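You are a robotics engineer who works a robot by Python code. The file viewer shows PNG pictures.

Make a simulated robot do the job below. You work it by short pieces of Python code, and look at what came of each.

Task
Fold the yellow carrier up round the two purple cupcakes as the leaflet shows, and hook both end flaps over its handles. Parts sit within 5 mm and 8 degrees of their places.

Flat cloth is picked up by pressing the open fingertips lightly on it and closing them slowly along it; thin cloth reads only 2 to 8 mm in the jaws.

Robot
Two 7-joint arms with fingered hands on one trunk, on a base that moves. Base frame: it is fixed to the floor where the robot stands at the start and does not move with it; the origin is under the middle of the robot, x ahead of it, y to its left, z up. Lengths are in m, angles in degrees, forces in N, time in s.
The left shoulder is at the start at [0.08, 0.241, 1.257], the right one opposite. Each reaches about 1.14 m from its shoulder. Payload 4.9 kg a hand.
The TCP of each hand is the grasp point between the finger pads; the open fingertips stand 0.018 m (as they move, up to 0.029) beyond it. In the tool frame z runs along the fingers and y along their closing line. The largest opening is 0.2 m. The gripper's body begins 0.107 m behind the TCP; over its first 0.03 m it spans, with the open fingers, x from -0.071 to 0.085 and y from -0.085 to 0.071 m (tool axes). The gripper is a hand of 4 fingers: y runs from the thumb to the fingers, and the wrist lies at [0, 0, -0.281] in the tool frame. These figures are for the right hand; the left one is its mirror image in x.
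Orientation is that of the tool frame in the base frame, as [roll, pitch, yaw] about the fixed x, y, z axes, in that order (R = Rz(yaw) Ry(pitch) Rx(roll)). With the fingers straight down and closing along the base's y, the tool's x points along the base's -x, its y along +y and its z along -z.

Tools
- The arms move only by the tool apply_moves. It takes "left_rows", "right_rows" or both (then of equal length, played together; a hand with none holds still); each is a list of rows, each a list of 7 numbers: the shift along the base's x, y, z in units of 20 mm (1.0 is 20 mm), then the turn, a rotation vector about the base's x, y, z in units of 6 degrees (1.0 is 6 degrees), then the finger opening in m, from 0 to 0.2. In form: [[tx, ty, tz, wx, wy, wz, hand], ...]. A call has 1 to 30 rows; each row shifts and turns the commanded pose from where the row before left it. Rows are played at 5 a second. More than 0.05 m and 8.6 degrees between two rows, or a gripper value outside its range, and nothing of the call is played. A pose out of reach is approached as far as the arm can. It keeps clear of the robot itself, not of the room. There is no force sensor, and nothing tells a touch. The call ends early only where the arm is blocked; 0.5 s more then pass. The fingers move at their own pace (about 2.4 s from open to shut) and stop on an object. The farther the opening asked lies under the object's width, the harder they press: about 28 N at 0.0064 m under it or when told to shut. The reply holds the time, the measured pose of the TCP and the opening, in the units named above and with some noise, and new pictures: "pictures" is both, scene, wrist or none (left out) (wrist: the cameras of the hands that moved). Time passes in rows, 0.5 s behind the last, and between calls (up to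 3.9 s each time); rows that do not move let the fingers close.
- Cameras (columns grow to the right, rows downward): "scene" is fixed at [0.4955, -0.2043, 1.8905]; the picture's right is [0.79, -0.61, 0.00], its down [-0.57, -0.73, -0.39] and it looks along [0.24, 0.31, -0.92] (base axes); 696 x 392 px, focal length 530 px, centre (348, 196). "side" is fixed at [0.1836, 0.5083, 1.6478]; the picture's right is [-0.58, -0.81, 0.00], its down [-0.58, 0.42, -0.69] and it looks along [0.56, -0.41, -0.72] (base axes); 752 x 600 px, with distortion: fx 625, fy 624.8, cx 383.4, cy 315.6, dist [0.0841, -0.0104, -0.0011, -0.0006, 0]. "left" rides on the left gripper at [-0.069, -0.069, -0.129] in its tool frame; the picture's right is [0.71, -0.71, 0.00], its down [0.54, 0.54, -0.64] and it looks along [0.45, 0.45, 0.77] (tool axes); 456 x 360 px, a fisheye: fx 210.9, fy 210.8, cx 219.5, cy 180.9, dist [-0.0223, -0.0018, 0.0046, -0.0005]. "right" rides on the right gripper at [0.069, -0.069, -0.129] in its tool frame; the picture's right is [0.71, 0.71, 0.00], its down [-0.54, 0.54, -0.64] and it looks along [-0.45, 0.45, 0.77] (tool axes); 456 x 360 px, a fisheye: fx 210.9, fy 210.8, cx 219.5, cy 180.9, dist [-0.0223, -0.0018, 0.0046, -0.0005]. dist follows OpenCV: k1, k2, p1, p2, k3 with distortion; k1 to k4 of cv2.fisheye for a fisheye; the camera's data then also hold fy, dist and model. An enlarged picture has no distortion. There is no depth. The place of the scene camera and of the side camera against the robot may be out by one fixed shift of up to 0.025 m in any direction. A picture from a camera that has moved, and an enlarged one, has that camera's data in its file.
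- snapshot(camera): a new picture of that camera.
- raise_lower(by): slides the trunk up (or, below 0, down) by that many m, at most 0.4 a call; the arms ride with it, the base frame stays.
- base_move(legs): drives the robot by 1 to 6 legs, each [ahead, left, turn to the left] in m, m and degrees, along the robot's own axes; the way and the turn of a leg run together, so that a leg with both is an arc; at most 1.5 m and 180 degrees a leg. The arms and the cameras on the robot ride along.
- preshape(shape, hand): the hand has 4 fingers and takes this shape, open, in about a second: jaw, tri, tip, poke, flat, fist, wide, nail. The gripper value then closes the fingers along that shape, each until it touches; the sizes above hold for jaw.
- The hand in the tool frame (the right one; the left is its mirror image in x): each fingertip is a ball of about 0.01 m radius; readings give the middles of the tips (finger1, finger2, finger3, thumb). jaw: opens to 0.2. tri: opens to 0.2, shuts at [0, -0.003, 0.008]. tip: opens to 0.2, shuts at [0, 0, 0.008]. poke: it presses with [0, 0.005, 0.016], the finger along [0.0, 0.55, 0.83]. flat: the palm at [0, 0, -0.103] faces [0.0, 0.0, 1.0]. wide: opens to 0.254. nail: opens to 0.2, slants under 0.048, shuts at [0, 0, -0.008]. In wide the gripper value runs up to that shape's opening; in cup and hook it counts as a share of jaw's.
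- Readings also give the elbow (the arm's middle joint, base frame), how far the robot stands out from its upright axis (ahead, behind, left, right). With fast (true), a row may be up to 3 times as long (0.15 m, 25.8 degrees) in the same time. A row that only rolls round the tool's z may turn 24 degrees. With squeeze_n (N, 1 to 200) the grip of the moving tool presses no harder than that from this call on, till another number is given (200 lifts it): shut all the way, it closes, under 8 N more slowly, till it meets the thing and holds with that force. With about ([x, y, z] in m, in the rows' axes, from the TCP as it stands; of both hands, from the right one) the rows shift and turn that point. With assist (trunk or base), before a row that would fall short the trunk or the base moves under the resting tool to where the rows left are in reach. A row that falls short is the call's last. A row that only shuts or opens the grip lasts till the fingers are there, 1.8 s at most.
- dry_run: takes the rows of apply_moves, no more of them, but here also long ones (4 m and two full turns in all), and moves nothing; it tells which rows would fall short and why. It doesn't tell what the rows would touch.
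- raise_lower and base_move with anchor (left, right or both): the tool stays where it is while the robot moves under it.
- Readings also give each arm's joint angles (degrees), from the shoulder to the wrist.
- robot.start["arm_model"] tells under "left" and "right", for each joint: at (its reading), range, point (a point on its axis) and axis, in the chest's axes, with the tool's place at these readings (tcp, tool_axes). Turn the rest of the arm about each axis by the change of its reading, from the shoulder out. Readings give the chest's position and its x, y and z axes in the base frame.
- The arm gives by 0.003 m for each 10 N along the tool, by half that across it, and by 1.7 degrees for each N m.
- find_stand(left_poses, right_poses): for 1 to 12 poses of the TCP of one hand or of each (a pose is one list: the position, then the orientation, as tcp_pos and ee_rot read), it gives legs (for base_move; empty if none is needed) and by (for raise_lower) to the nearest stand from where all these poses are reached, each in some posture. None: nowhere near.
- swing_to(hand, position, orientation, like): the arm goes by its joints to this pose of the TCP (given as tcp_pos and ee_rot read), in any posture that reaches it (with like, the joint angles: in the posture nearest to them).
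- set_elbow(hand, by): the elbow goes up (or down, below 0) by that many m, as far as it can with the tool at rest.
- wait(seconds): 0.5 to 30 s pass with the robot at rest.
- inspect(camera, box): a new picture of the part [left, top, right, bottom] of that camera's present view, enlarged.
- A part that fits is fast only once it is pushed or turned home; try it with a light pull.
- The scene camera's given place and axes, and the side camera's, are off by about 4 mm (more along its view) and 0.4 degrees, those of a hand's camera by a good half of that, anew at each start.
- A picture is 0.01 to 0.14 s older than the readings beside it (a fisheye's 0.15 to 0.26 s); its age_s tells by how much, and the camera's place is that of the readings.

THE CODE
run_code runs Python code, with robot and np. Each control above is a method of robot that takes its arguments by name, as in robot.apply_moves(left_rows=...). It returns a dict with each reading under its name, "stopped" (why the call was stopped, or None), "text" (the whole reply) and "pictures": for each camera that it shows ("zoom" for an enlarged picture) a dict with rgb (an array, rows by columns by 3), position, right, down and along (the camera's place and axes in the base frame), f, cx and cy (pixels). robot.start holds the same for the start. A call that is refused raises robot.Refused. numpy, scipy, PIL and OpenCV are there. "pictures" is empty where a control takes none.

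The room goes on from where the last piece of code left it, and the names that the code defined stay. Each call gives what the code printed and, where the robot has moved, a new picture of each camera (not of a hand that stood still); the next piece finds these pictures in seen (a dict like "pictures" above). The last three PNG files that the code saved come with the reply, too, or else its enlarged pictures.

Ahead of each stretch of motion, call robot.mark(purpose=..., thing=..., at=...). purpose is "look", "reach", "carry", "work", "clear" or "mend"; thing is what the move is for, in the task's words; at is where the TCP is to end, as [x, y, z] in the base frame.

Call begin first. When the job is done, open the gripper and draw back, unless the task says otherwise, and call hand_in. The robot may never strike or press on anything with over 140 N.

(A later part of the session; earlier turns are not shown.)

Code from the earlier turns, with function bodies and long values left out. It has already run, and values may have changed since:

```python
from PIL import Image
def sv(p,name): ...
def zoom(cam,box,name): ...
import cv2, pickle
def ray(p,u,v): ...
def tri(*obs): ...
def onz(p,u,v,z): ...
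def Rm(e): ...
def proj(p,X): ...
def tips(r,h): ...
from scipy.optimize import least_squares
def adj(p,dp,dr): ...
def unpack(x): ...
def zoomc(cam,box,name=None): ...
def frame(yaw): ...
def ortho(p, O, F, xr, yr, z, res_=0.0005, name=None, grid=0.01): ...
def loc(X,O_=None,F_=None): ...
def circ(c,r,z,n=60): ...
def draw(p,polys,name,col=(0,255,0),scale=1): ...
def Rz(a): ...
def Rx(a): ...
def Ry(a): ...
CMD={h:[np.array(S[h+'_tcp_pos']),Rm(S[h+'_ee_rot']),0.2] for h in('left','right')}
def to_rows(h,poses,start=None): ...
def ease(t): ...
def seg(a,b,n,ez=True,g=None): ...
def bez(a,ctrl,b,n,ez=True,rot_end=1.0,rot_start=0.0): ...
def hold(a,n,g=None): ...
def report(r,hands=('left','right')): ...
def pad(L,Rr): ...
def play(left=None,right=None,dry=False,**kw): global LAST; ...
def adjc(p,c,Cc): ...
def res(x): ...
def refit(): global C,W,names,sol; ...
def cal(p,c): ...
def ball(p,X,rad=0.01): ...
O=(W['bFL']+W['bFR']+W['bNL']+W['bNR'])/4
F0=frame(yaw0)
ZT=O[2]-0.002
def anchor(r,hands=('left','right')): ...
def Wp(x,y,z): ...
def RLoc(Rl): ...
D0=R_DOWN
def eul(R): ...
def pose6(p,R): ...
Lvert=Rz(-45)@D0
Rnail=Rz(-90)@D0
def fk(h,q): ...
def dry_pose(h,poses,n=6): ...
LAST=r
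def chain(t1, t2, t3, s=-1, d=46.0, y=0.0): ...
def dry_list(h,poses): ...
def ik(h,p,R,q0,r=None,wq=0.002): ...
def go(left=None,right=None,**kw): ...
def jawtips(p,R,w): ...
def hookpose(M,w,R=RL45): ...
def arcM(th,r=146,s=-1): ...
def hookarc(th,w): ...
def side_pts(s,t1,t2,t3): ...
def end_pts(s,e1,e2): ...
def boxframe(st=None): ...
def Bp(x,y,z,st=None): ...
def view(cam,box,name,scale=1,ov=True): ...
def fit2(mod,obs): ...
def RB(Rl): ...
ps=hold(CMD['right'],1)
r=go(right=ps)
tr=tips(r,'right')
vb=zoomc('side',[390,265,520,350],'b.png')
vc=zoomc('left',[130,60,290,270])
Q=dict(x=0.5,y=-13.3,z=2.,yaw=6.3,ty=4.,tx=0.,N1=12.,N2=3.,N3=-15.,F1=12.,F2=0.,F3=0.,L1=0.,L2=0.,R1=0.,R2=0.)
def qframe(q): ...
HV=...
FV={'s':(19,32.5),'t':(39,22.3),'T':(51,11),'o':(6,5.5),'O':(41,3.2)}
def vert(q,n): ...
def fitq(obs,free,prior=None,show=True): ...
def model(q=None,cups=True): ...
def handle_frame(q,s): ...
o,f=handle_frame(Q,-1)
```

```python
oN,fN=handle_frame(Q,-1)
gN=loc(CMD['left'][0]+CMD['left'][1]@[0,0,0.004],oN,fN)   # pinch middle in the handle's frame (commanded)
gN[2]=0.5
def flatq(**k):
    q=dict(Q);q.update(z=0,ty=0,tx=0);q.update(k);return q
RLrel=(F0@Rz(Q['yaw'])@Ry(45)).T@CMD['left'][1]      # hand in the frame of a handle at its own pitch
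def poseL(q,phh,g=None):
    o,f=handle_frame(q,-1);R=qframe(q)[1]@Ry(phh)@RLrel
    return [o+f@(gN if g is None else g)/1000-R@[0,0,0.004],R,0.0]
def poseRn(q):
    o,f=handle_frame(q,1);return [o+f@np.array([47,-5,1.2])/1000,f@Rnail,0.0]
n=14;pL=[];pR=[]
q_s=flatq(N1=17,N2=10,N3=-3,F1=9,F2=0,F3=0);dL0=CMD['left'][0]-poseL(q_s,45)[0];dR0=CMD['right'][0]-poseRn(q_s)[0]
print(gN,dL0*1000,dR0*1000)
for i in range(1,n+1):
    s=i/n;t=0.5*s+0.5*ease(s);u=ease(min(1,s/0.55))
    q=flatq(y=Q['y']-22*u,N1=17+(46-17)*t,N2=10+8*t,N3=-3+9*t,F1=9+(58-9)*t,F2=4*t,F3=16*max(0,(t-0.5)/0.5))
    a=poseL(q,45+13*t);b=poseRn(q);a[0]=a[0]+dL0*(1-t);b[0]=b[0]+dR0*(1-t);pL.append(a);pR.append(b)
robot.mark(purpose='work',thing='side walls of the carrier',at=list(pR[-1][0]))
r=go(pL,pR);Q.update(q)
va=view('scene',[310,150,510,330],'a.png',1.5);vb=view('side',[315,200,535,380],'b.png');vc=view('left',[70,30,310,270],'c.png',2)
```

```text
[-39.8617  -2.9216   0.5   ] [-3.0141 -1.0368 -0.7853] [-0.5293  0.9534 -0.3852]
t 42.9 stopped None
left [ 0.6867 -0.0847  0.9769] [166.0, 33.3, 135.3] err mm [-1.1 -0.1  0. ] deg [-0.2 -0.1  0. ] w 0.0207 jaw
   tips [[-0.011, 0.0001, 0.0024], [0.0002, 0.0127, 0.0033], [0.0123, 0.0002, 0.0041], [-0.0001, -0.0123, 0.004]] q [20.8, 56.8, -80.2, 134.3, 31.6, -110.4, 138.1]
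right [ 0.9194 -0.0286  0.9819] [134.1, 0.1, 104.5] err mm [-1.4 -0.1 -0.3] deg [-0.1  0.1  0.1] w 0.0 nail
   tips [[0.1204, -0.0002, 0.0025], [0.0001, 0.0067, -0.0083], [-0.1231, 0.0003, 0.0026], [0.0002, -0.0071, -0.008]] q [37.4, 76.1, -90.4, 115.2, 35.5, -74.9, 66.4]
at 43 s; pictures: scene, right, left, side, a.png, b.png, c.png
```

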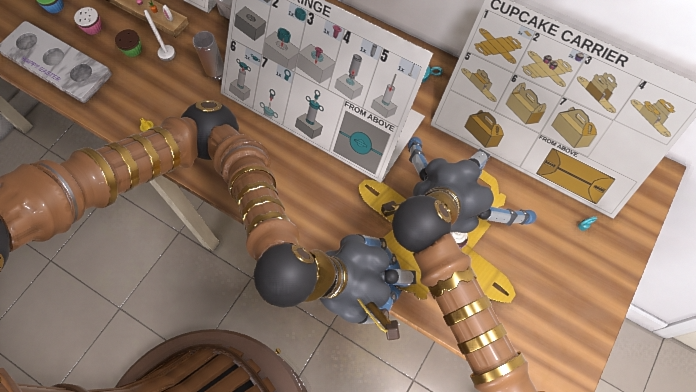

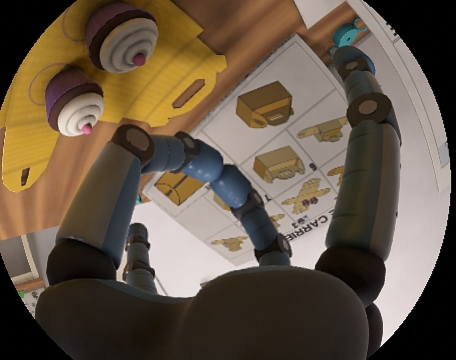

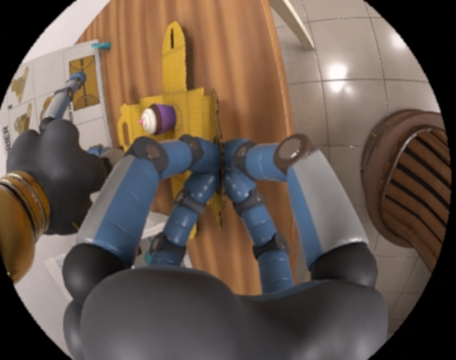

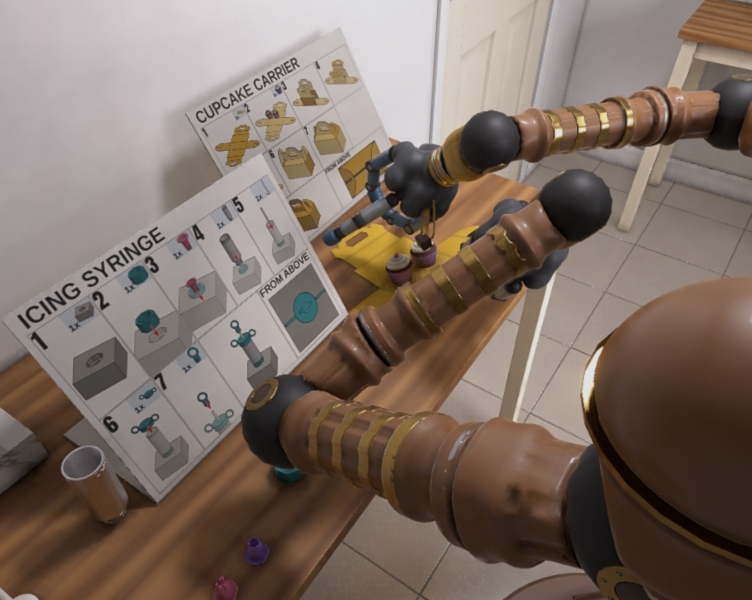

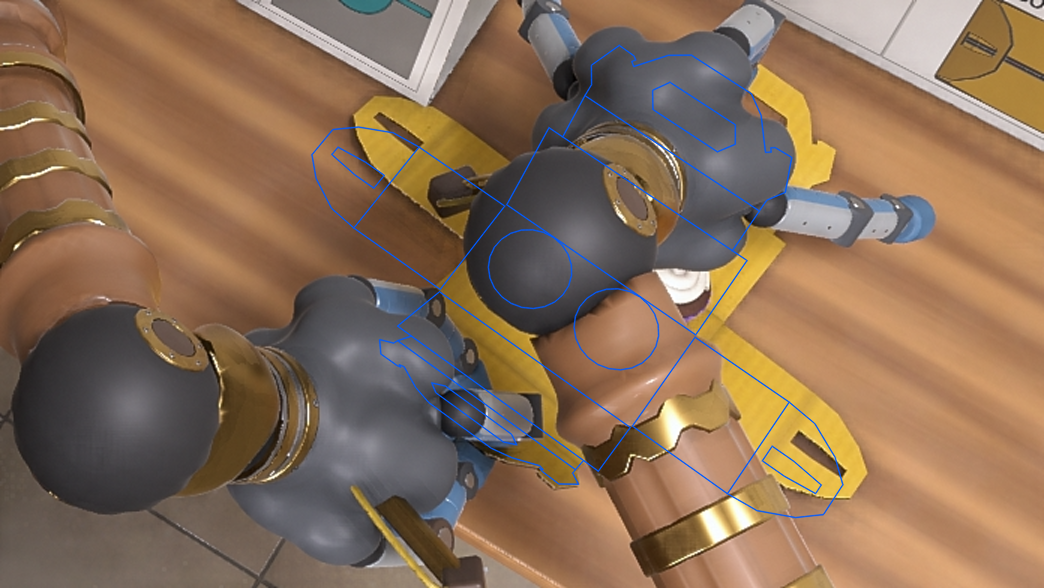

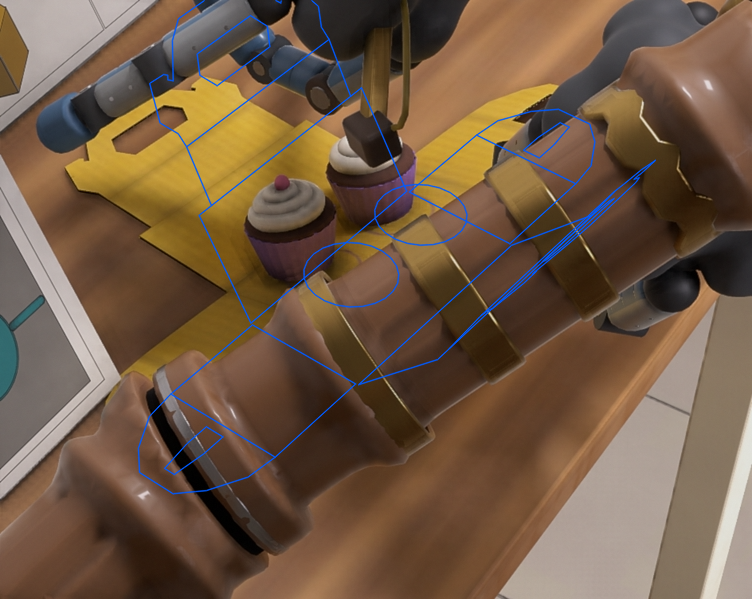

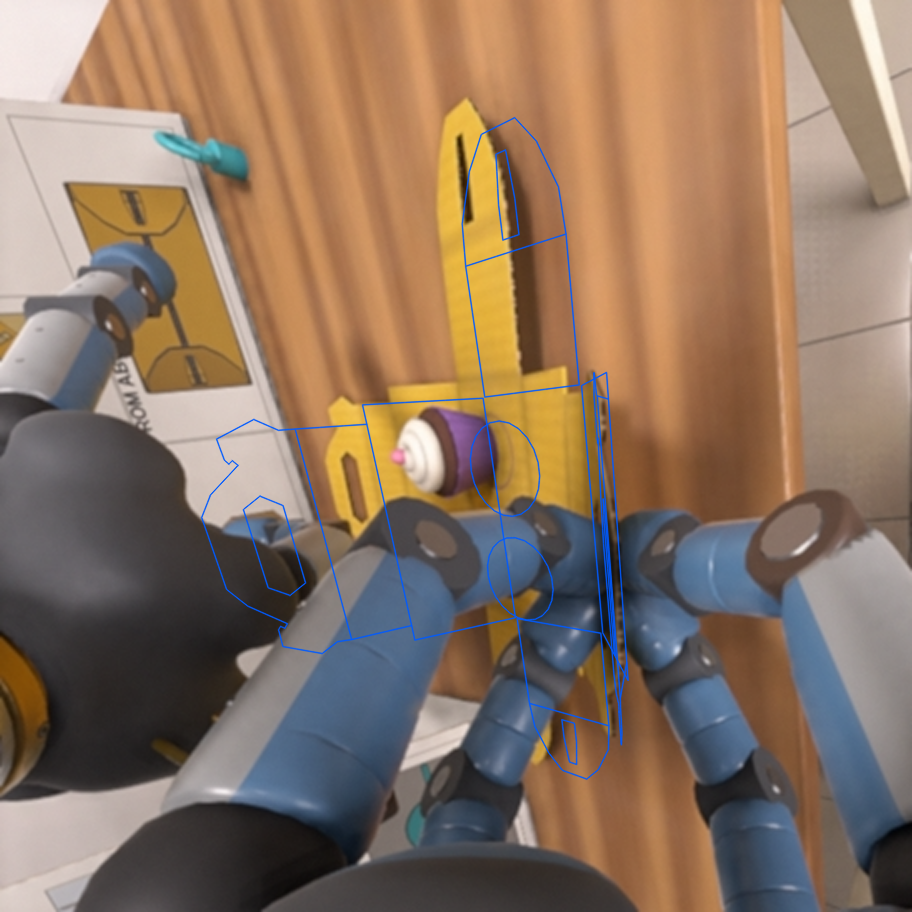

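```python
vr=zoomc('right',[0,0,240,200]);vl=zoomc('left',[105,10,255,170]);vs=zoomc('side',[325,215,475,320],'c.png')
up=lambda z,n,k=2:Image.fromarray(cv2.resize(z['rgb'],None,fx=k,fy=k,interpolation=cv2.INTER_CUBIC)).save(n)
up(vr,'a.png');up(vl,'b.png');sv(vs,'c.png');print(vr['rgb'].shape)
```

```text
(456, 456, 3)
at 43 s; pictures: a.png, b.png, c.png
```

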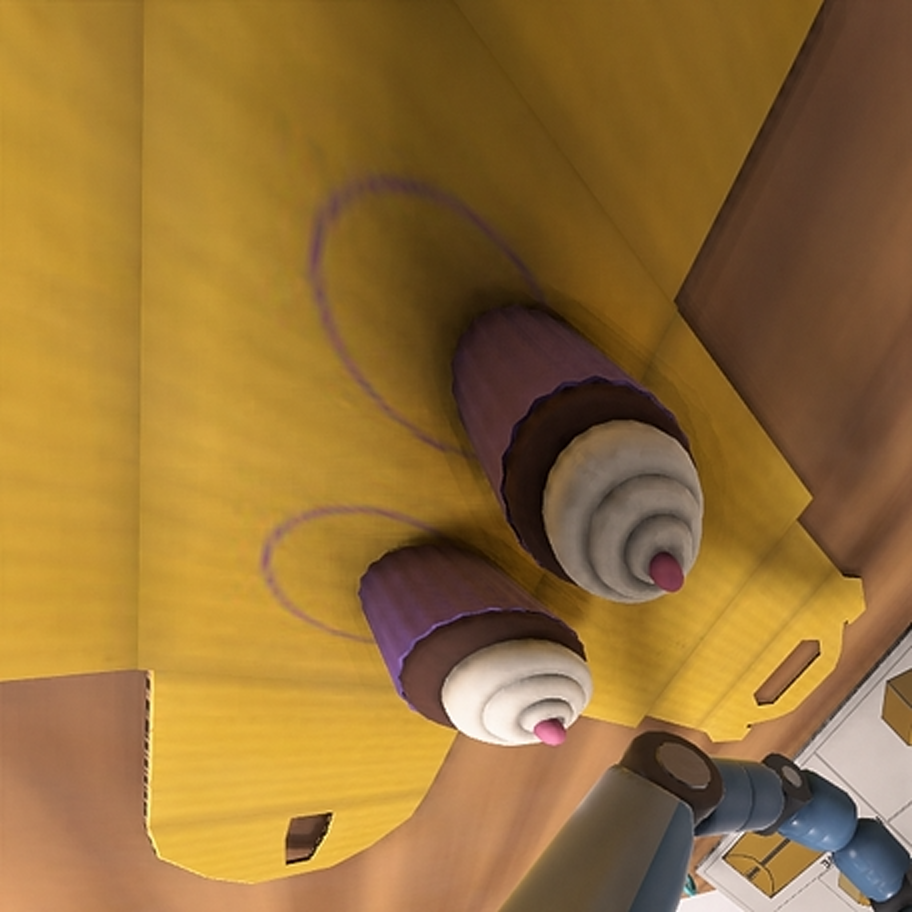

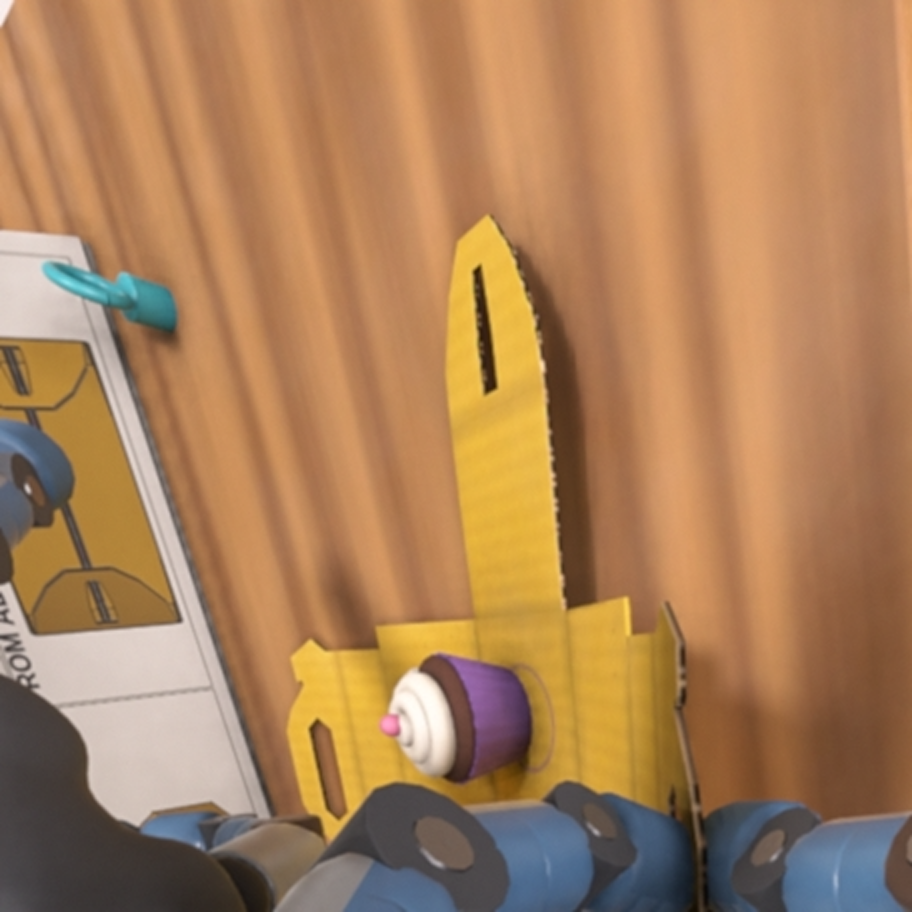

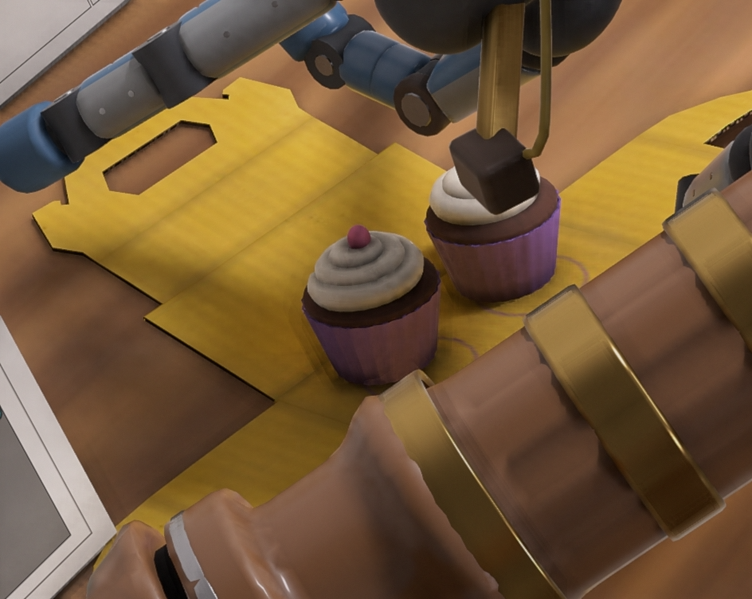

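```python
Q.update(x=20,y=-36,z=10,ty=15,yaw=0,N1=25,N2=15,N3=0,F1=15,F2=0,F3=0)
fitq([(vs,1,{'FA+':(274,400),'FB+':(145,319),'FB-':(396,143),'FE+':(32,215),'FE-':(241,77)}),
(vr,2,{'FA+':(676,301),'FB+':(811,497),'FB-':(637,725),'NA-':(145,670),'FE+':(864,608),'RT-':(215,879)}),
(vl,2,{'NA-':(567,611),'NB-':(628,597),'Nb-':(631,634),'Ne-':(667,601),'NE-':(686,650),'FA-':(473,620),'FB-':(376,626),'RT-':(488,215),'RT+':(457,241),'Nn-':(676,709)})],
['x','y','z','yaw','ty','tx','N1','N2','N3','F1','F2','F3'])
cl,e=tri((vs,358.5,236),(vr,667/2,572/2));cr,e2=tri((vl,390/2,726/2),(vr,550/2,732/2))
print(loc(cl,*qframe(Q)).round(1),e,loc(cr,*qframe(Q)).round(1),e2)
oN,fN=handle_frame(Q,-1);print('left tips in handle frame',loc(tips(LAST,'left'),oN,fN).round(1),(fN.T@CMD['left'][1])[:,2])
print('left flap',[loc(vert(Q,n)).round() for n in('LB+','Ls+','Lt+','LT+')], 'NA',loc(vert(Q,'NA-')).round(1),'FA',loc(vert(Q,'FA-')).round(1))
va=view('scene',[310,150,530,330],'a.png',1.5);vb=view('side',[315,200,535,380],'b.png');
```

```text
{'x': 24.9, 'y': -41.0, 'z': 9.9, 'yaw': 2.9, 'ty': 17.9, 'tx': -0.3, 'N1': 16.1, 'N2': 9.6, 'N3': -3.3, 'F1': 18.9, 'F2': -11.4, 'F3': -23.4, 'L1': 0.0, 'L2': 0.0, 'R1': 0.0, 'R2': 0.0}
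  res {'FA+': [0.2, 1.9], 'FB+': [-0.8, 0.2], 'FB-': [-1.1, 0.2], 'FE+': [0.1, 0.3], 'FE-': [-0.1, 0.4]}
  res {'FA+': [0.2, 1.8], 'FB+': [1.3, -0.2], 'FB-': [-0.1, 1.4], 'NA-': [-0.6, -0.1], 'FE+': [1.0, 0.1], 'RT-': [28.5, 4.8]}
  res {'NA-': [-0.1, -0.0], 'NB-': [0.1, 0.4], 'Nb-': [-0.1, 0.9], 'Ne-': [-0.2, 0.4], 'NE-': [-0.6, -1.8], 'FA-': [2.8, 0.1], 'FB-': [1.0, 0.4], 'RT-': [1.6, -1.8], 'RT+': [2.8, -0.7], 'Nn-': [1.0, 0.3]}
[15.1 29.6 51.4] [0.0005, 0.0005] [ 10.  -32.4  52.2] [0.0007, 0.0007]
left tips in handle frame [[-43.9 -10.5   9.2]
 [-37.8   5.3   9.5]
 [-40.4   5.3  -7.7]
 [-45.8 -11.5  -7.2]] [ 0.9346 -0.2994 -0.1918]
left flap [array([50., 98., -2.]), array([ 47., 116.,  -2.]), array([ 37., 136.,   1.]), array([ 25., 147.,   5.])] NA [  -5.8 -112.6   20.6] FA [  62.6 -109.1   -1.6]
at 43 s; pictures: a.png, b.png
```

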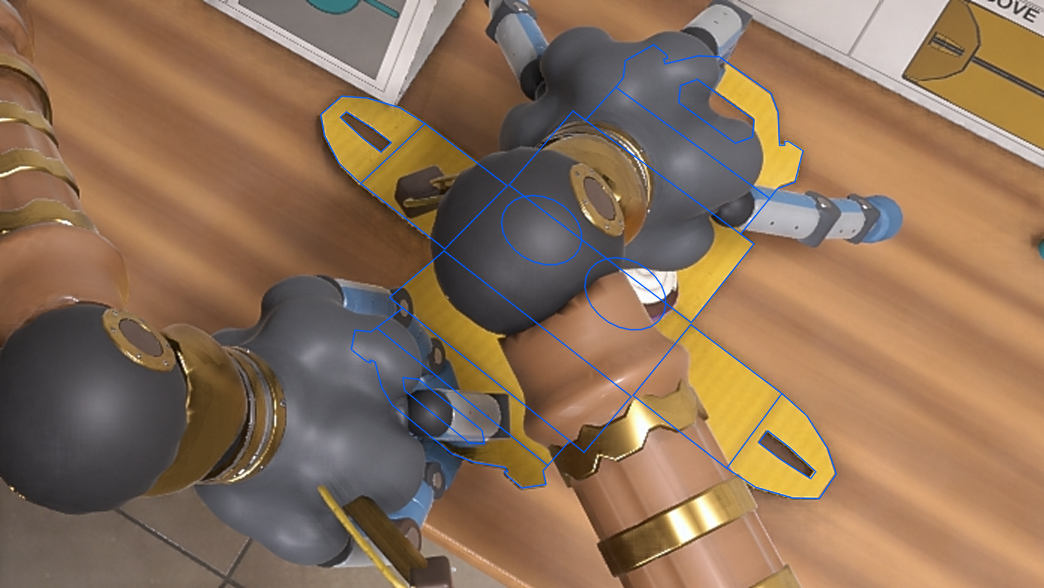

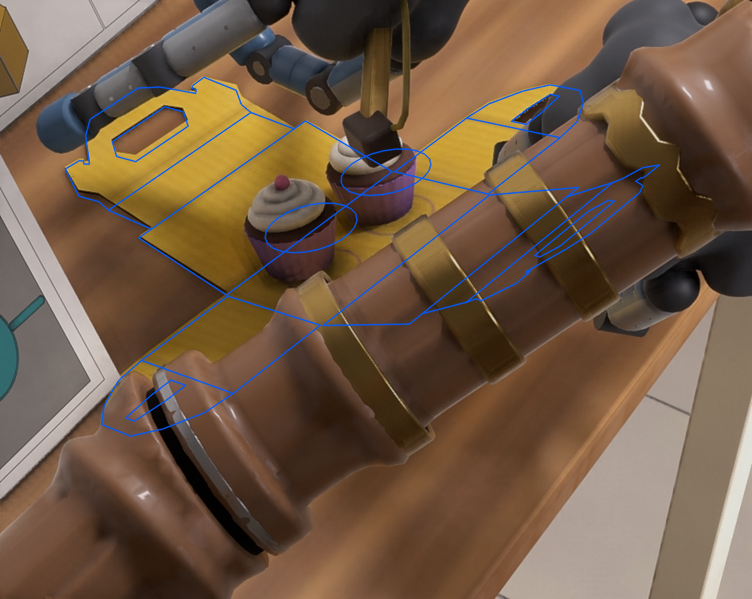

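```python
q_lo=flatq(x=-12,y=-42,yaw=3.5,N1=6,N2=4,N3=-2,F1=0,F2=0,F3=0)
o,f=handle_frame(q_lo,-1);Rl=qframe(q_lo)[1]@Ry(45)@Rz(-17)@Ry(-90)@Lvert
lo=[o+f@np.array([-42,-3,0.5])/1000-Rl@[0,0,0.004],Rl,0.0]
pL=bez(CMD['left'],[Wp(-165,-50,75)],lo,12)
RRd=Rz(-45)@D0
upR=[Wp(5,-85,125),qframe(q_lo)[1]@RRd,0.0]
pR=bez(CMD['right'],[Wp(80,-70,150)],upR,12)
print(loc(lo[0]),loc(CMD['left'][0]))
robot.mark(purpose='mend',thing='yellow carrier',at=list(lo[0]))
r=go(pL,pR)
Q.update(q_lo)
va=view('scene',[310,150,530,340],'a.png',1.5);vb=view('side',[315,200,545,390],'b.png');vc=view('left',[70,20,310,260],'c.png',2);print(r['left_elbow'])
```

```text
[-191.839   -54.8334   24.155 ] [-118.2665  -50.2517  115.8116]
t 45.8 stopped None
left [ 0.6137 -0.1006  0.8836] [152.2, 40.3, 129.2] err mm [-2.  -0.9 -1.6] deg [ 0.1 -0.1 -0. ] w 0.02 jaw
   tips [[-0.011, 0.0001, 0.0024], [-0.0007, 0.0111, 0.0028], [0.0114, 0.0, 0.0041], [0.0, -0.0129, 0.0052]] q [18.7, 52.9, -106.1, 136.3, 2.4, -112.6, 149.1]
right [ 0.8133 -0.103   0.9839] [179.9, 0.2, 146.8] err mm [-1.5 -1.6 -2.2] deg [-0.  -0.2  0.1] w 0.0 nail
   tips [[0.1204, -0.0002, 0.0025], [0.0001, 0.0067, -0.0083], [-0.1207, -0.0001, 0.0037], [0.0002, -0.0071, -0.008]] q [35.4, 89.9, -89.0, 102.5, 89.6, -90.9, 10.3]
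[0.5641, 0.3164, 0.9794]
at 46 s; pictures: scene, right, left, side, a.png, b.png, c.png
```

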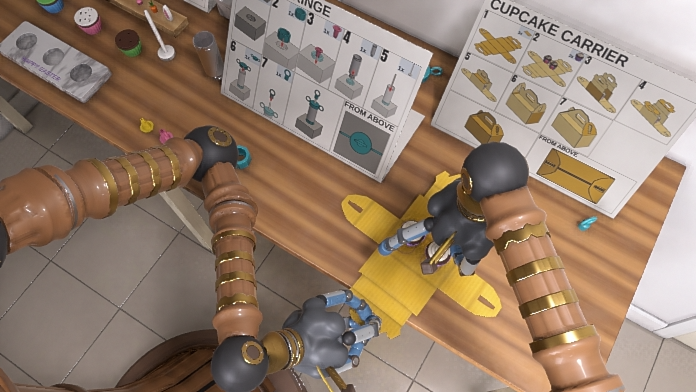

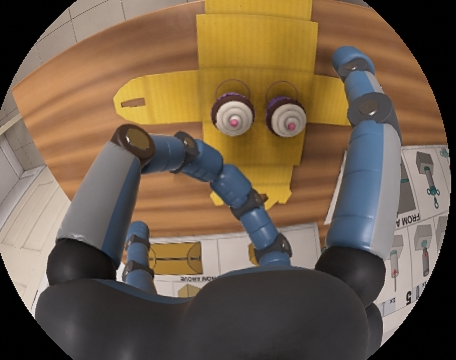

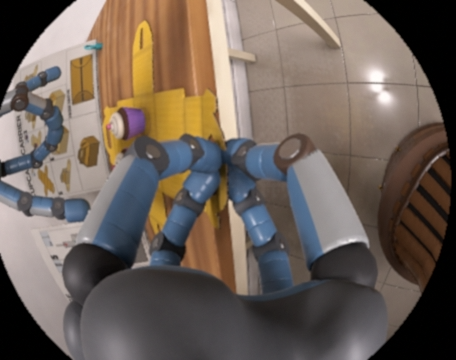

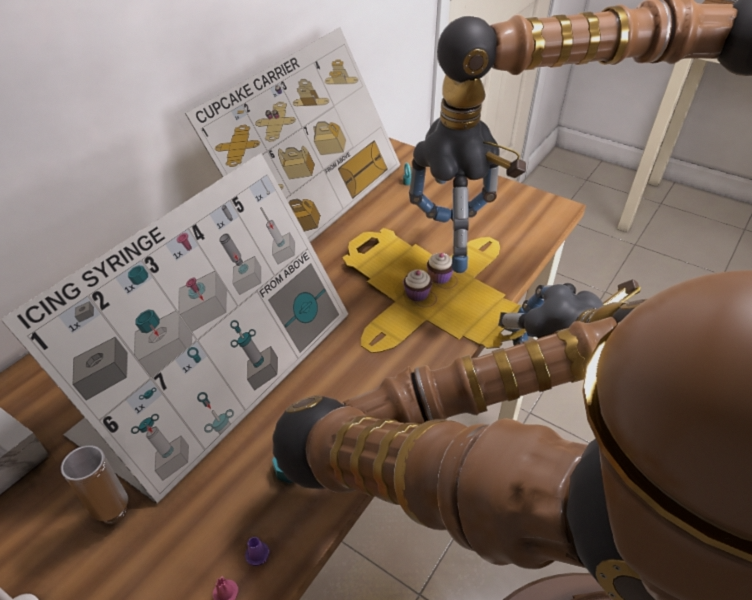

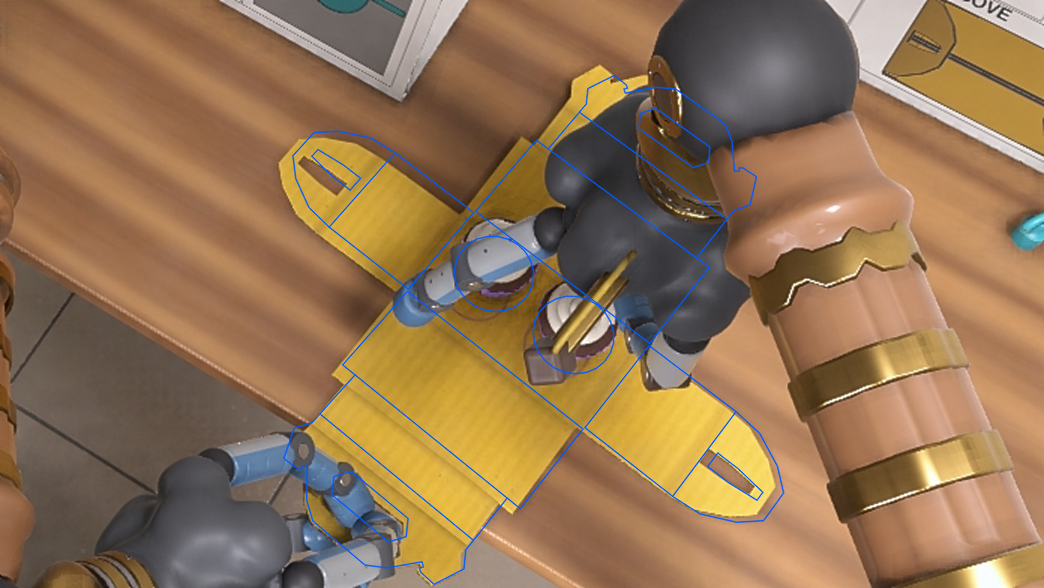

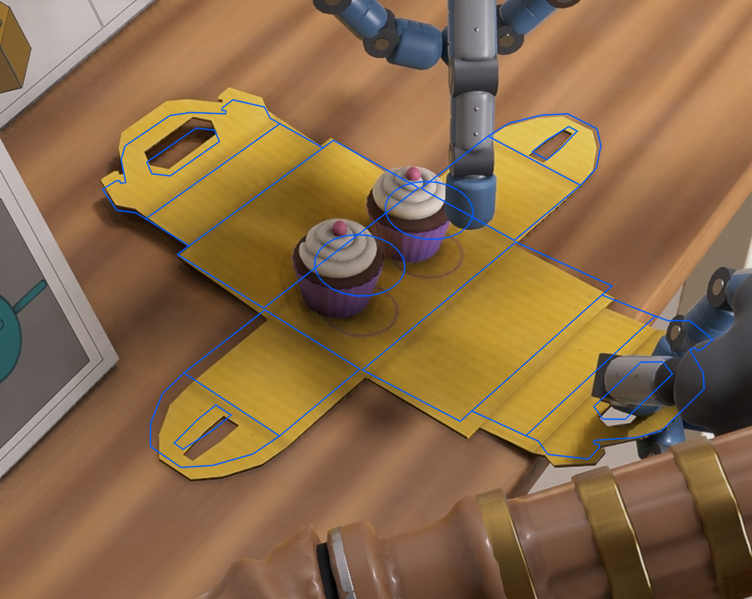

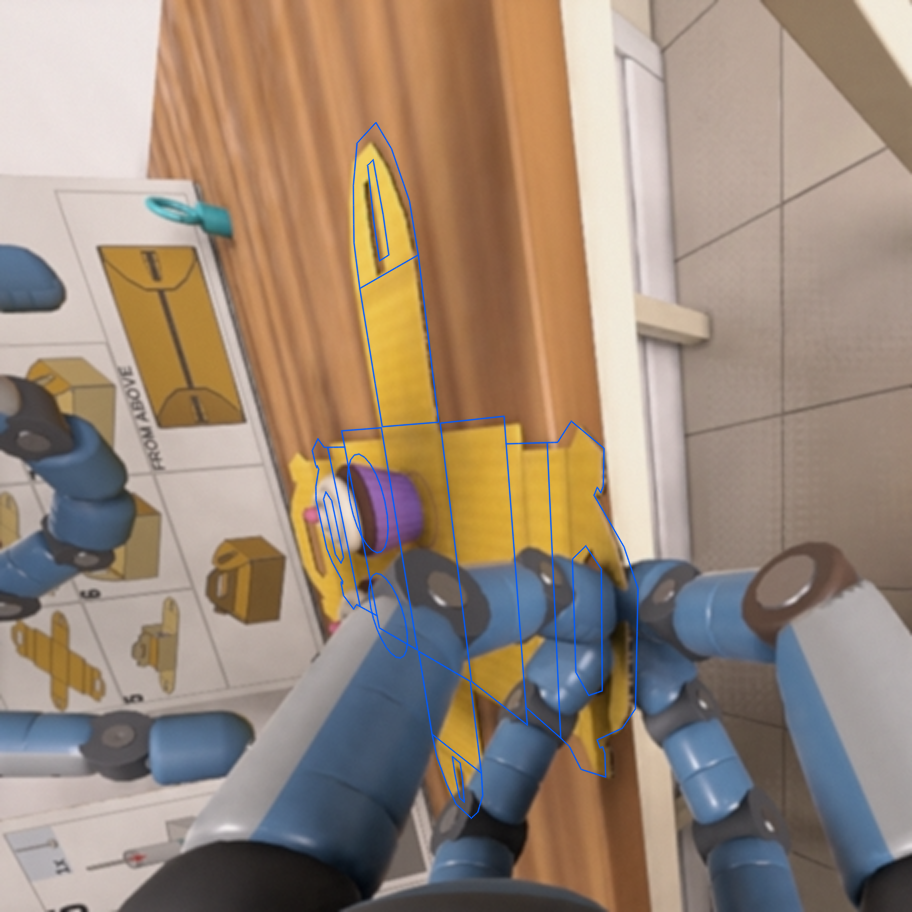

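```python
robot.mark(purpose='mend',thing='right purple cupcake',at=list(Wp(0,-72,26)))
r=robot.preshape(shape='jaw',hand='right');LAST=r;CMD['right'][2]=0.2;report(r)
vr=zoomc('right',[150,30,370,250]);vs=zoomc('side',[335,215,515,360],'b.png');vl=zoomc('left',[125,110,245,230])
up(vr,'a.png');sv(vs,'b.png');up(vl,'c.png')
```

```text
t 46.7 stopped None
left [ 0.6136 -0.1004  0.8835] [152.0, 40.3, 129.1] err mm [-2.1 -0.7 -1.7] deg [ 0.1 -0.3 -0. ] w 0.02 jaw
   tips [[-0.011, 0.0001, 0.0024], [-0.0011, 0.0118, 0.0032], [0.0114, 0.0, 0.0041], [0.0, -0.0129, 0.0052]] q [18.7, 52.9, -106.2, 136.3, 2.4, -112.6, 149.1]
right [ 0.8135 -0.103   0.9839] [179.9, 0.2, 146.8] err mm [-1.3 -1.6 -2.2] deg [-0.  -0.2  0.1] w 0.1953 jaw
   tips [[0.1098, 0.0006, 0.0086], [0.0006, 0.1029, 0.011], [-0.1099, 0.0007, 0.008], [-0.0004, -0.1037, 0.0093]] q [35.4, 89.9, -89.0, 102.4, 89.6, -90.9, 10.3]
at 47 s; pictures: scene, right, side, a.png, b.png, c.png
```

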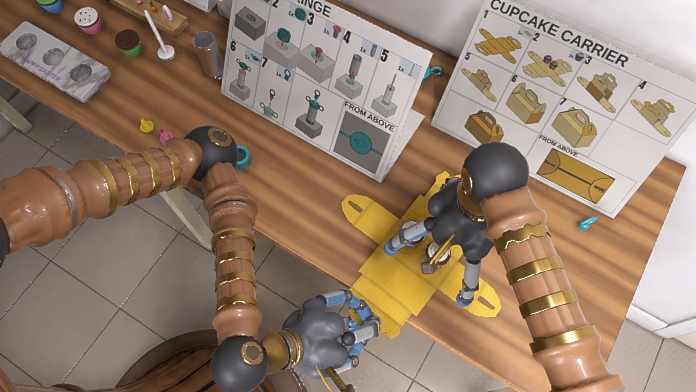

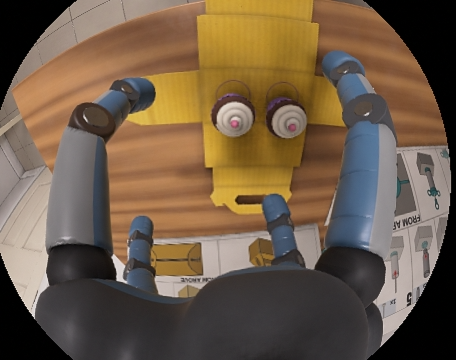

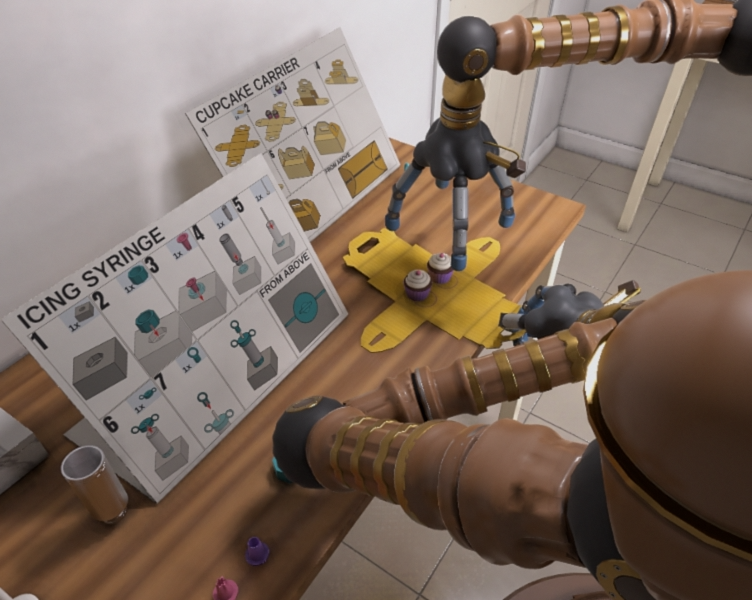

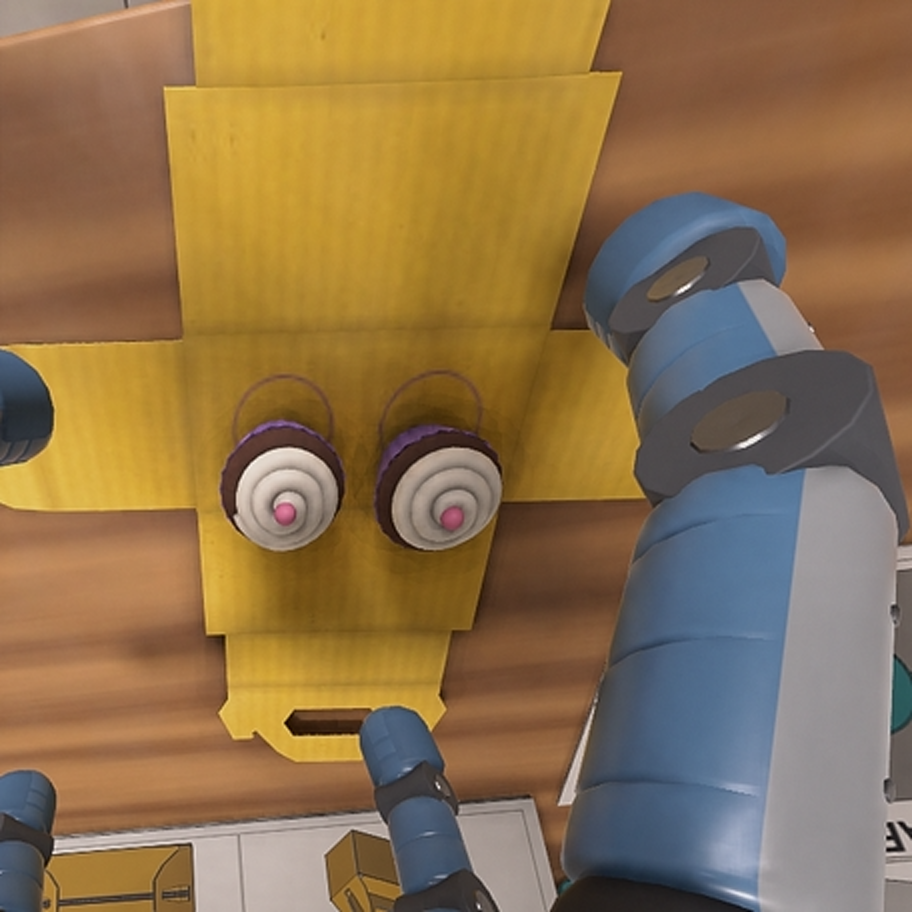

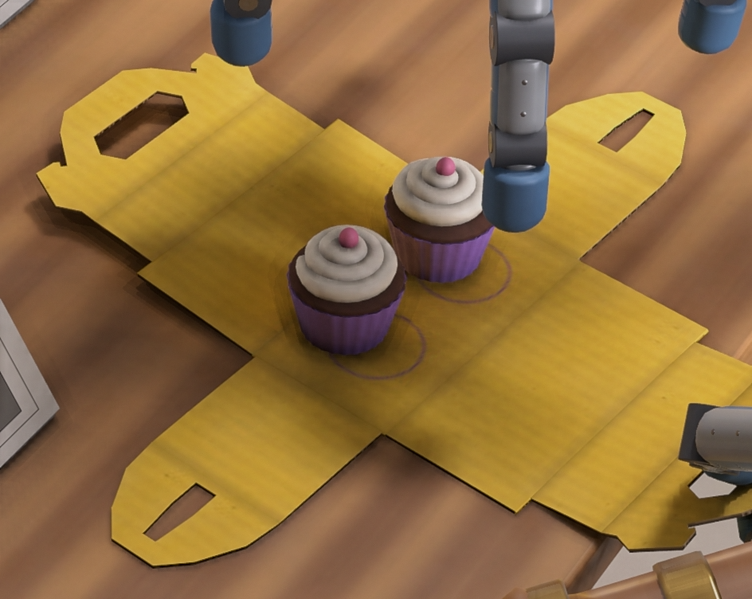

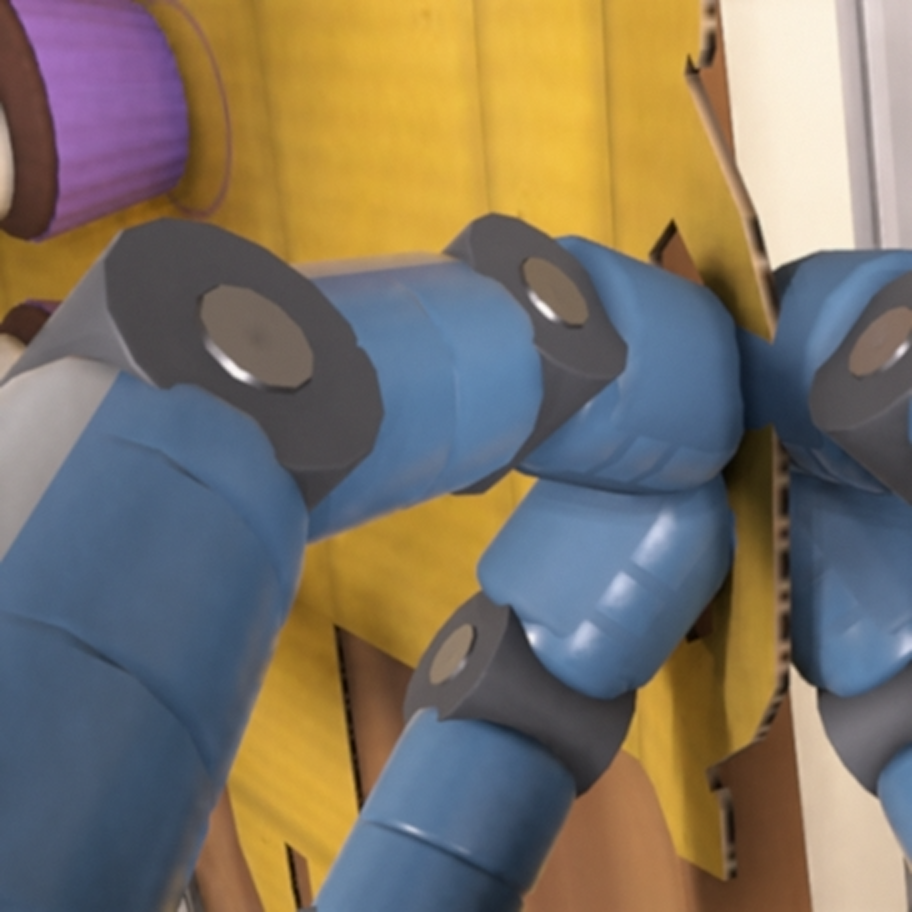

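```python
fitq([(vs,1,{'FA+':(252,356),'FB+':(137,274),'FB-':(338,119),'FE+':(37,175),'FE-':(206,53),'FT+':(61,114),'FT-':(123,70),'NA+':(385,434),'NA-':(581,260),'NB+':(517,511),'NB-':(708,331),'Nb+':(531,499),'Nk+':(617,536),'Ne+':(628,548),'NE+':(684,547),'LT+':(112,539),'LT-':(152,565),'RT+':(643,92),'RT-':(682,109)}),
(vr,2,{'NB-':(164,87),'NB+':(622,71),'NA-':(183,335),'NA+':(551,328),'FA-':(197,510),'FB-':(207,634),'FB+':(471,630),'FE-':(231,738),'Fe-':(220,714),'Fe+':(446,711),'FT-':(294,761)})],
['x','y','z','yaw','ty','tx','N1','N2','N3','F1','F2','F3'])
cl,e=tri((vs,348.5,237.5),(vr,452/2,517/2));cr,e2=tri((vs,445.5,166),(vr,285.5/2,514/2))
print(loc(cl,*qframe(Q)).round(1),e,loc(cr,*qframe(Q)).round(1),e2)
print('far tip',loc(vert(Q,'FT+')).round(1),'far ear',loc(vert(Q,'Fe-')).round(1))
oN,fN=handle_frame(Q,-1);print('left tips in handle frame',loc(tips(LAST,'left'),oN,fN).round(1),(fN.T@CMD['left'][1])[:,2])
z=zoomc('scene',[315,150,505,325]);print('syringe leaflet corner',loc(onz(z,283,73,ZT)).round(1));sv(z,'a.png')
```

```text
{'x': -18.5, 'y': -37.0, 'z': 2.1, 'yaw': 4.8, 'ty': 1.5, 'tx': 0.1, 'N1': -2.5, 'N2': 8.9, 'N3': -16.2, 'F1': 8.5, 'F2': 3.3, 'F3': 5.9, 'L1': 0.0, 'L2': 0.0, 'R1': 0.0, 'R2': 0.0}
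  res {'FA+': [0.1, -0.3], 'FB+': [-0.1, -0.6], 'FB-': [0.1, -0.1], 'FE+': [-0.9, -1.1], 'FE-': [-0.8, -0.3], 'FT+': [0.8, -0.7], 'FT-': [-0.9, 0.8], 'NA+': [0.3, -0.9], 'NA-': [0.2, -0.1], 'NB+': [-0.3, 0.4], 'NB-': [0.2, -0.4], 'Nb+': [-0.1, -0.3], 'Nk+': [1.0, -0.1], 'Ne+': [1.3, 0.4], 'NE+': [-0.0, -0.3], 'LT+': [-1.2, 0.2], 'LT-': [-0.6, 0.4], 'RT+': [0.1, -0.1], 'RT-': [0.2, 0.5]}
  res {'NB-': [0.3, 0.0], 'NB+': [-0.2, 0.9], 'NA-': [0.3, -0.3], 'NA+': [0.2, -1.4], 'FA-': [0.4, -0.1], 'FB-': [-0.6, -0.2], 'FB+': [-0.5, -0.6], 'FE-': [1.1, 0.3], 'Fe-': [-1.2, -0.1], 'Fe+': [-0.1, -0.5], 'FT-': [0.6, -0.8]}
[16.7 30.3 49.6] [0.0001, 0.0001] [ 13.7 -32.5  50.1] [0.0, 0.0]
far tip [171.4  -1.   19.2] far ear [140.9 -89.8  16. ]
left tips in handle frame [[-40.  -11.6   6.4]
 [-34.3   2.7   5.8]
 [-39.4   3.1 -10.6]
 [-43.9 -13.5 -10.3]] [ 0.8869 -0.3092 -0.3433]
syringe leaflet corner [ 45.6 118.9  -2. ]
at 47 s; pictures: a.png
```

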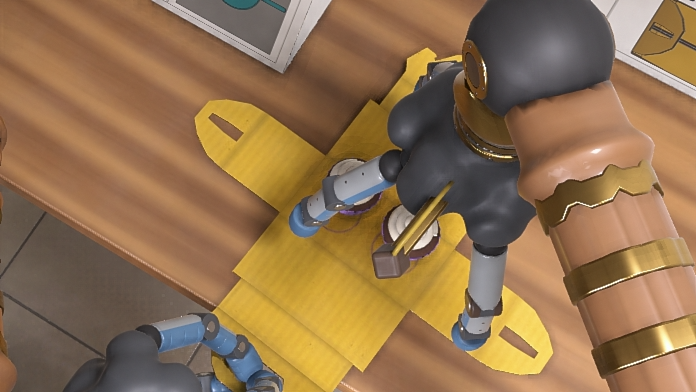

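```python
CMD['right'][0]=CMD['right'][0]+np.array([-0.0007,-0.0005,-0.0007])
def Cp(x,y,z): return Wp(Q['x'],Q['y'],0)+F0@Rz(Q['yaw'])@np.array([x,y,z])/1000
def RC(Rl): return F0@Rz(Q['yaw'])@Rl
Rc=RC(RRd);w=0.064
clx=loc(cl,Cp(0,0,0),RC(np.eye(3)));crx=loc(cr,Cp(0,0,0),RC(np.eye(3)));clx[0]-=1.0;crx[0]-=1.0
g=[Cp(clx[0],clx[1],28),Rc,w];a=[Cp(clx[0],clx[1],72),Rc,w]
robot.mark(purpose='mend',thing='left purple cupcake',at=list(Cp(0,31,28)))
r=go(right=bez(CMD['right'],[Cp(clx[0],clx[1],125)],a,9)+seg(a,g,3)+hold(g,1)+hold(g,3,0.0),squeeze_n=4,pictures='none')
p=[Cp(0,31,28.5),Rc,0.0]
r=go(right=bez(CMD['right'],[g[0]+[0,0,0.004],p[0]+[0,0,0.004]],p,4)+hold(p,1))
vr=zoomc('right',[150,70,290,230]);vs=zoomc('side',[385,245,475,325])
draw(vr,[circ(Cp(0,31,0),0.021,O[2]+0.001),circ(Cp(0,31,0),0.025,O[2]+0.029)],'a.png',scale=2);draw(vs,[circ(Cp(0,31,0),0.021,O[2]+0.001),circ(Cp(0,31,0),0.025,O[2]+0.029)],'b.png')
```

```text
t 51.2 stopped None
right [ 0.7955 -0.0247  0.8894] [-180.0, 0.0, 148.3] err mm [ 1.1 -0.7  0.3] deg [-0.   0.   0.3] w 0.0438 jaw
   tips [[0.0312, 0.0003, 0.0076], [-0.0002, 0.0291, 0.0076], [-0.0313, 0.0003, 0.0081], [-0.0001, -0.032, 0.0076]] q [27.0, 84.6, -95.9, 100.0, 83.3, -85.2, 15.5]
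t 52.3 stopped None
right [ 0.7776 -0.0263  0.8889] [-180.0, 0.1, 148.3] err mm [-0.1  0.7 -0.7] deg [-0.1 -0.1  0.3] w 0.044 jaw
   tips [[0.0312, 0.0003, 0.0076], [0.0001, 0.0303, 0.0074], [-0.0313, 0.0003, 0.0081], [-0.0001, -0.032, 0.0076]] q [28.2, 84.3, -96.0, 103.3, 82.8, -85.5, 17.6]
at 52 s; pictures: scene, right, side, a.png, b.png
```

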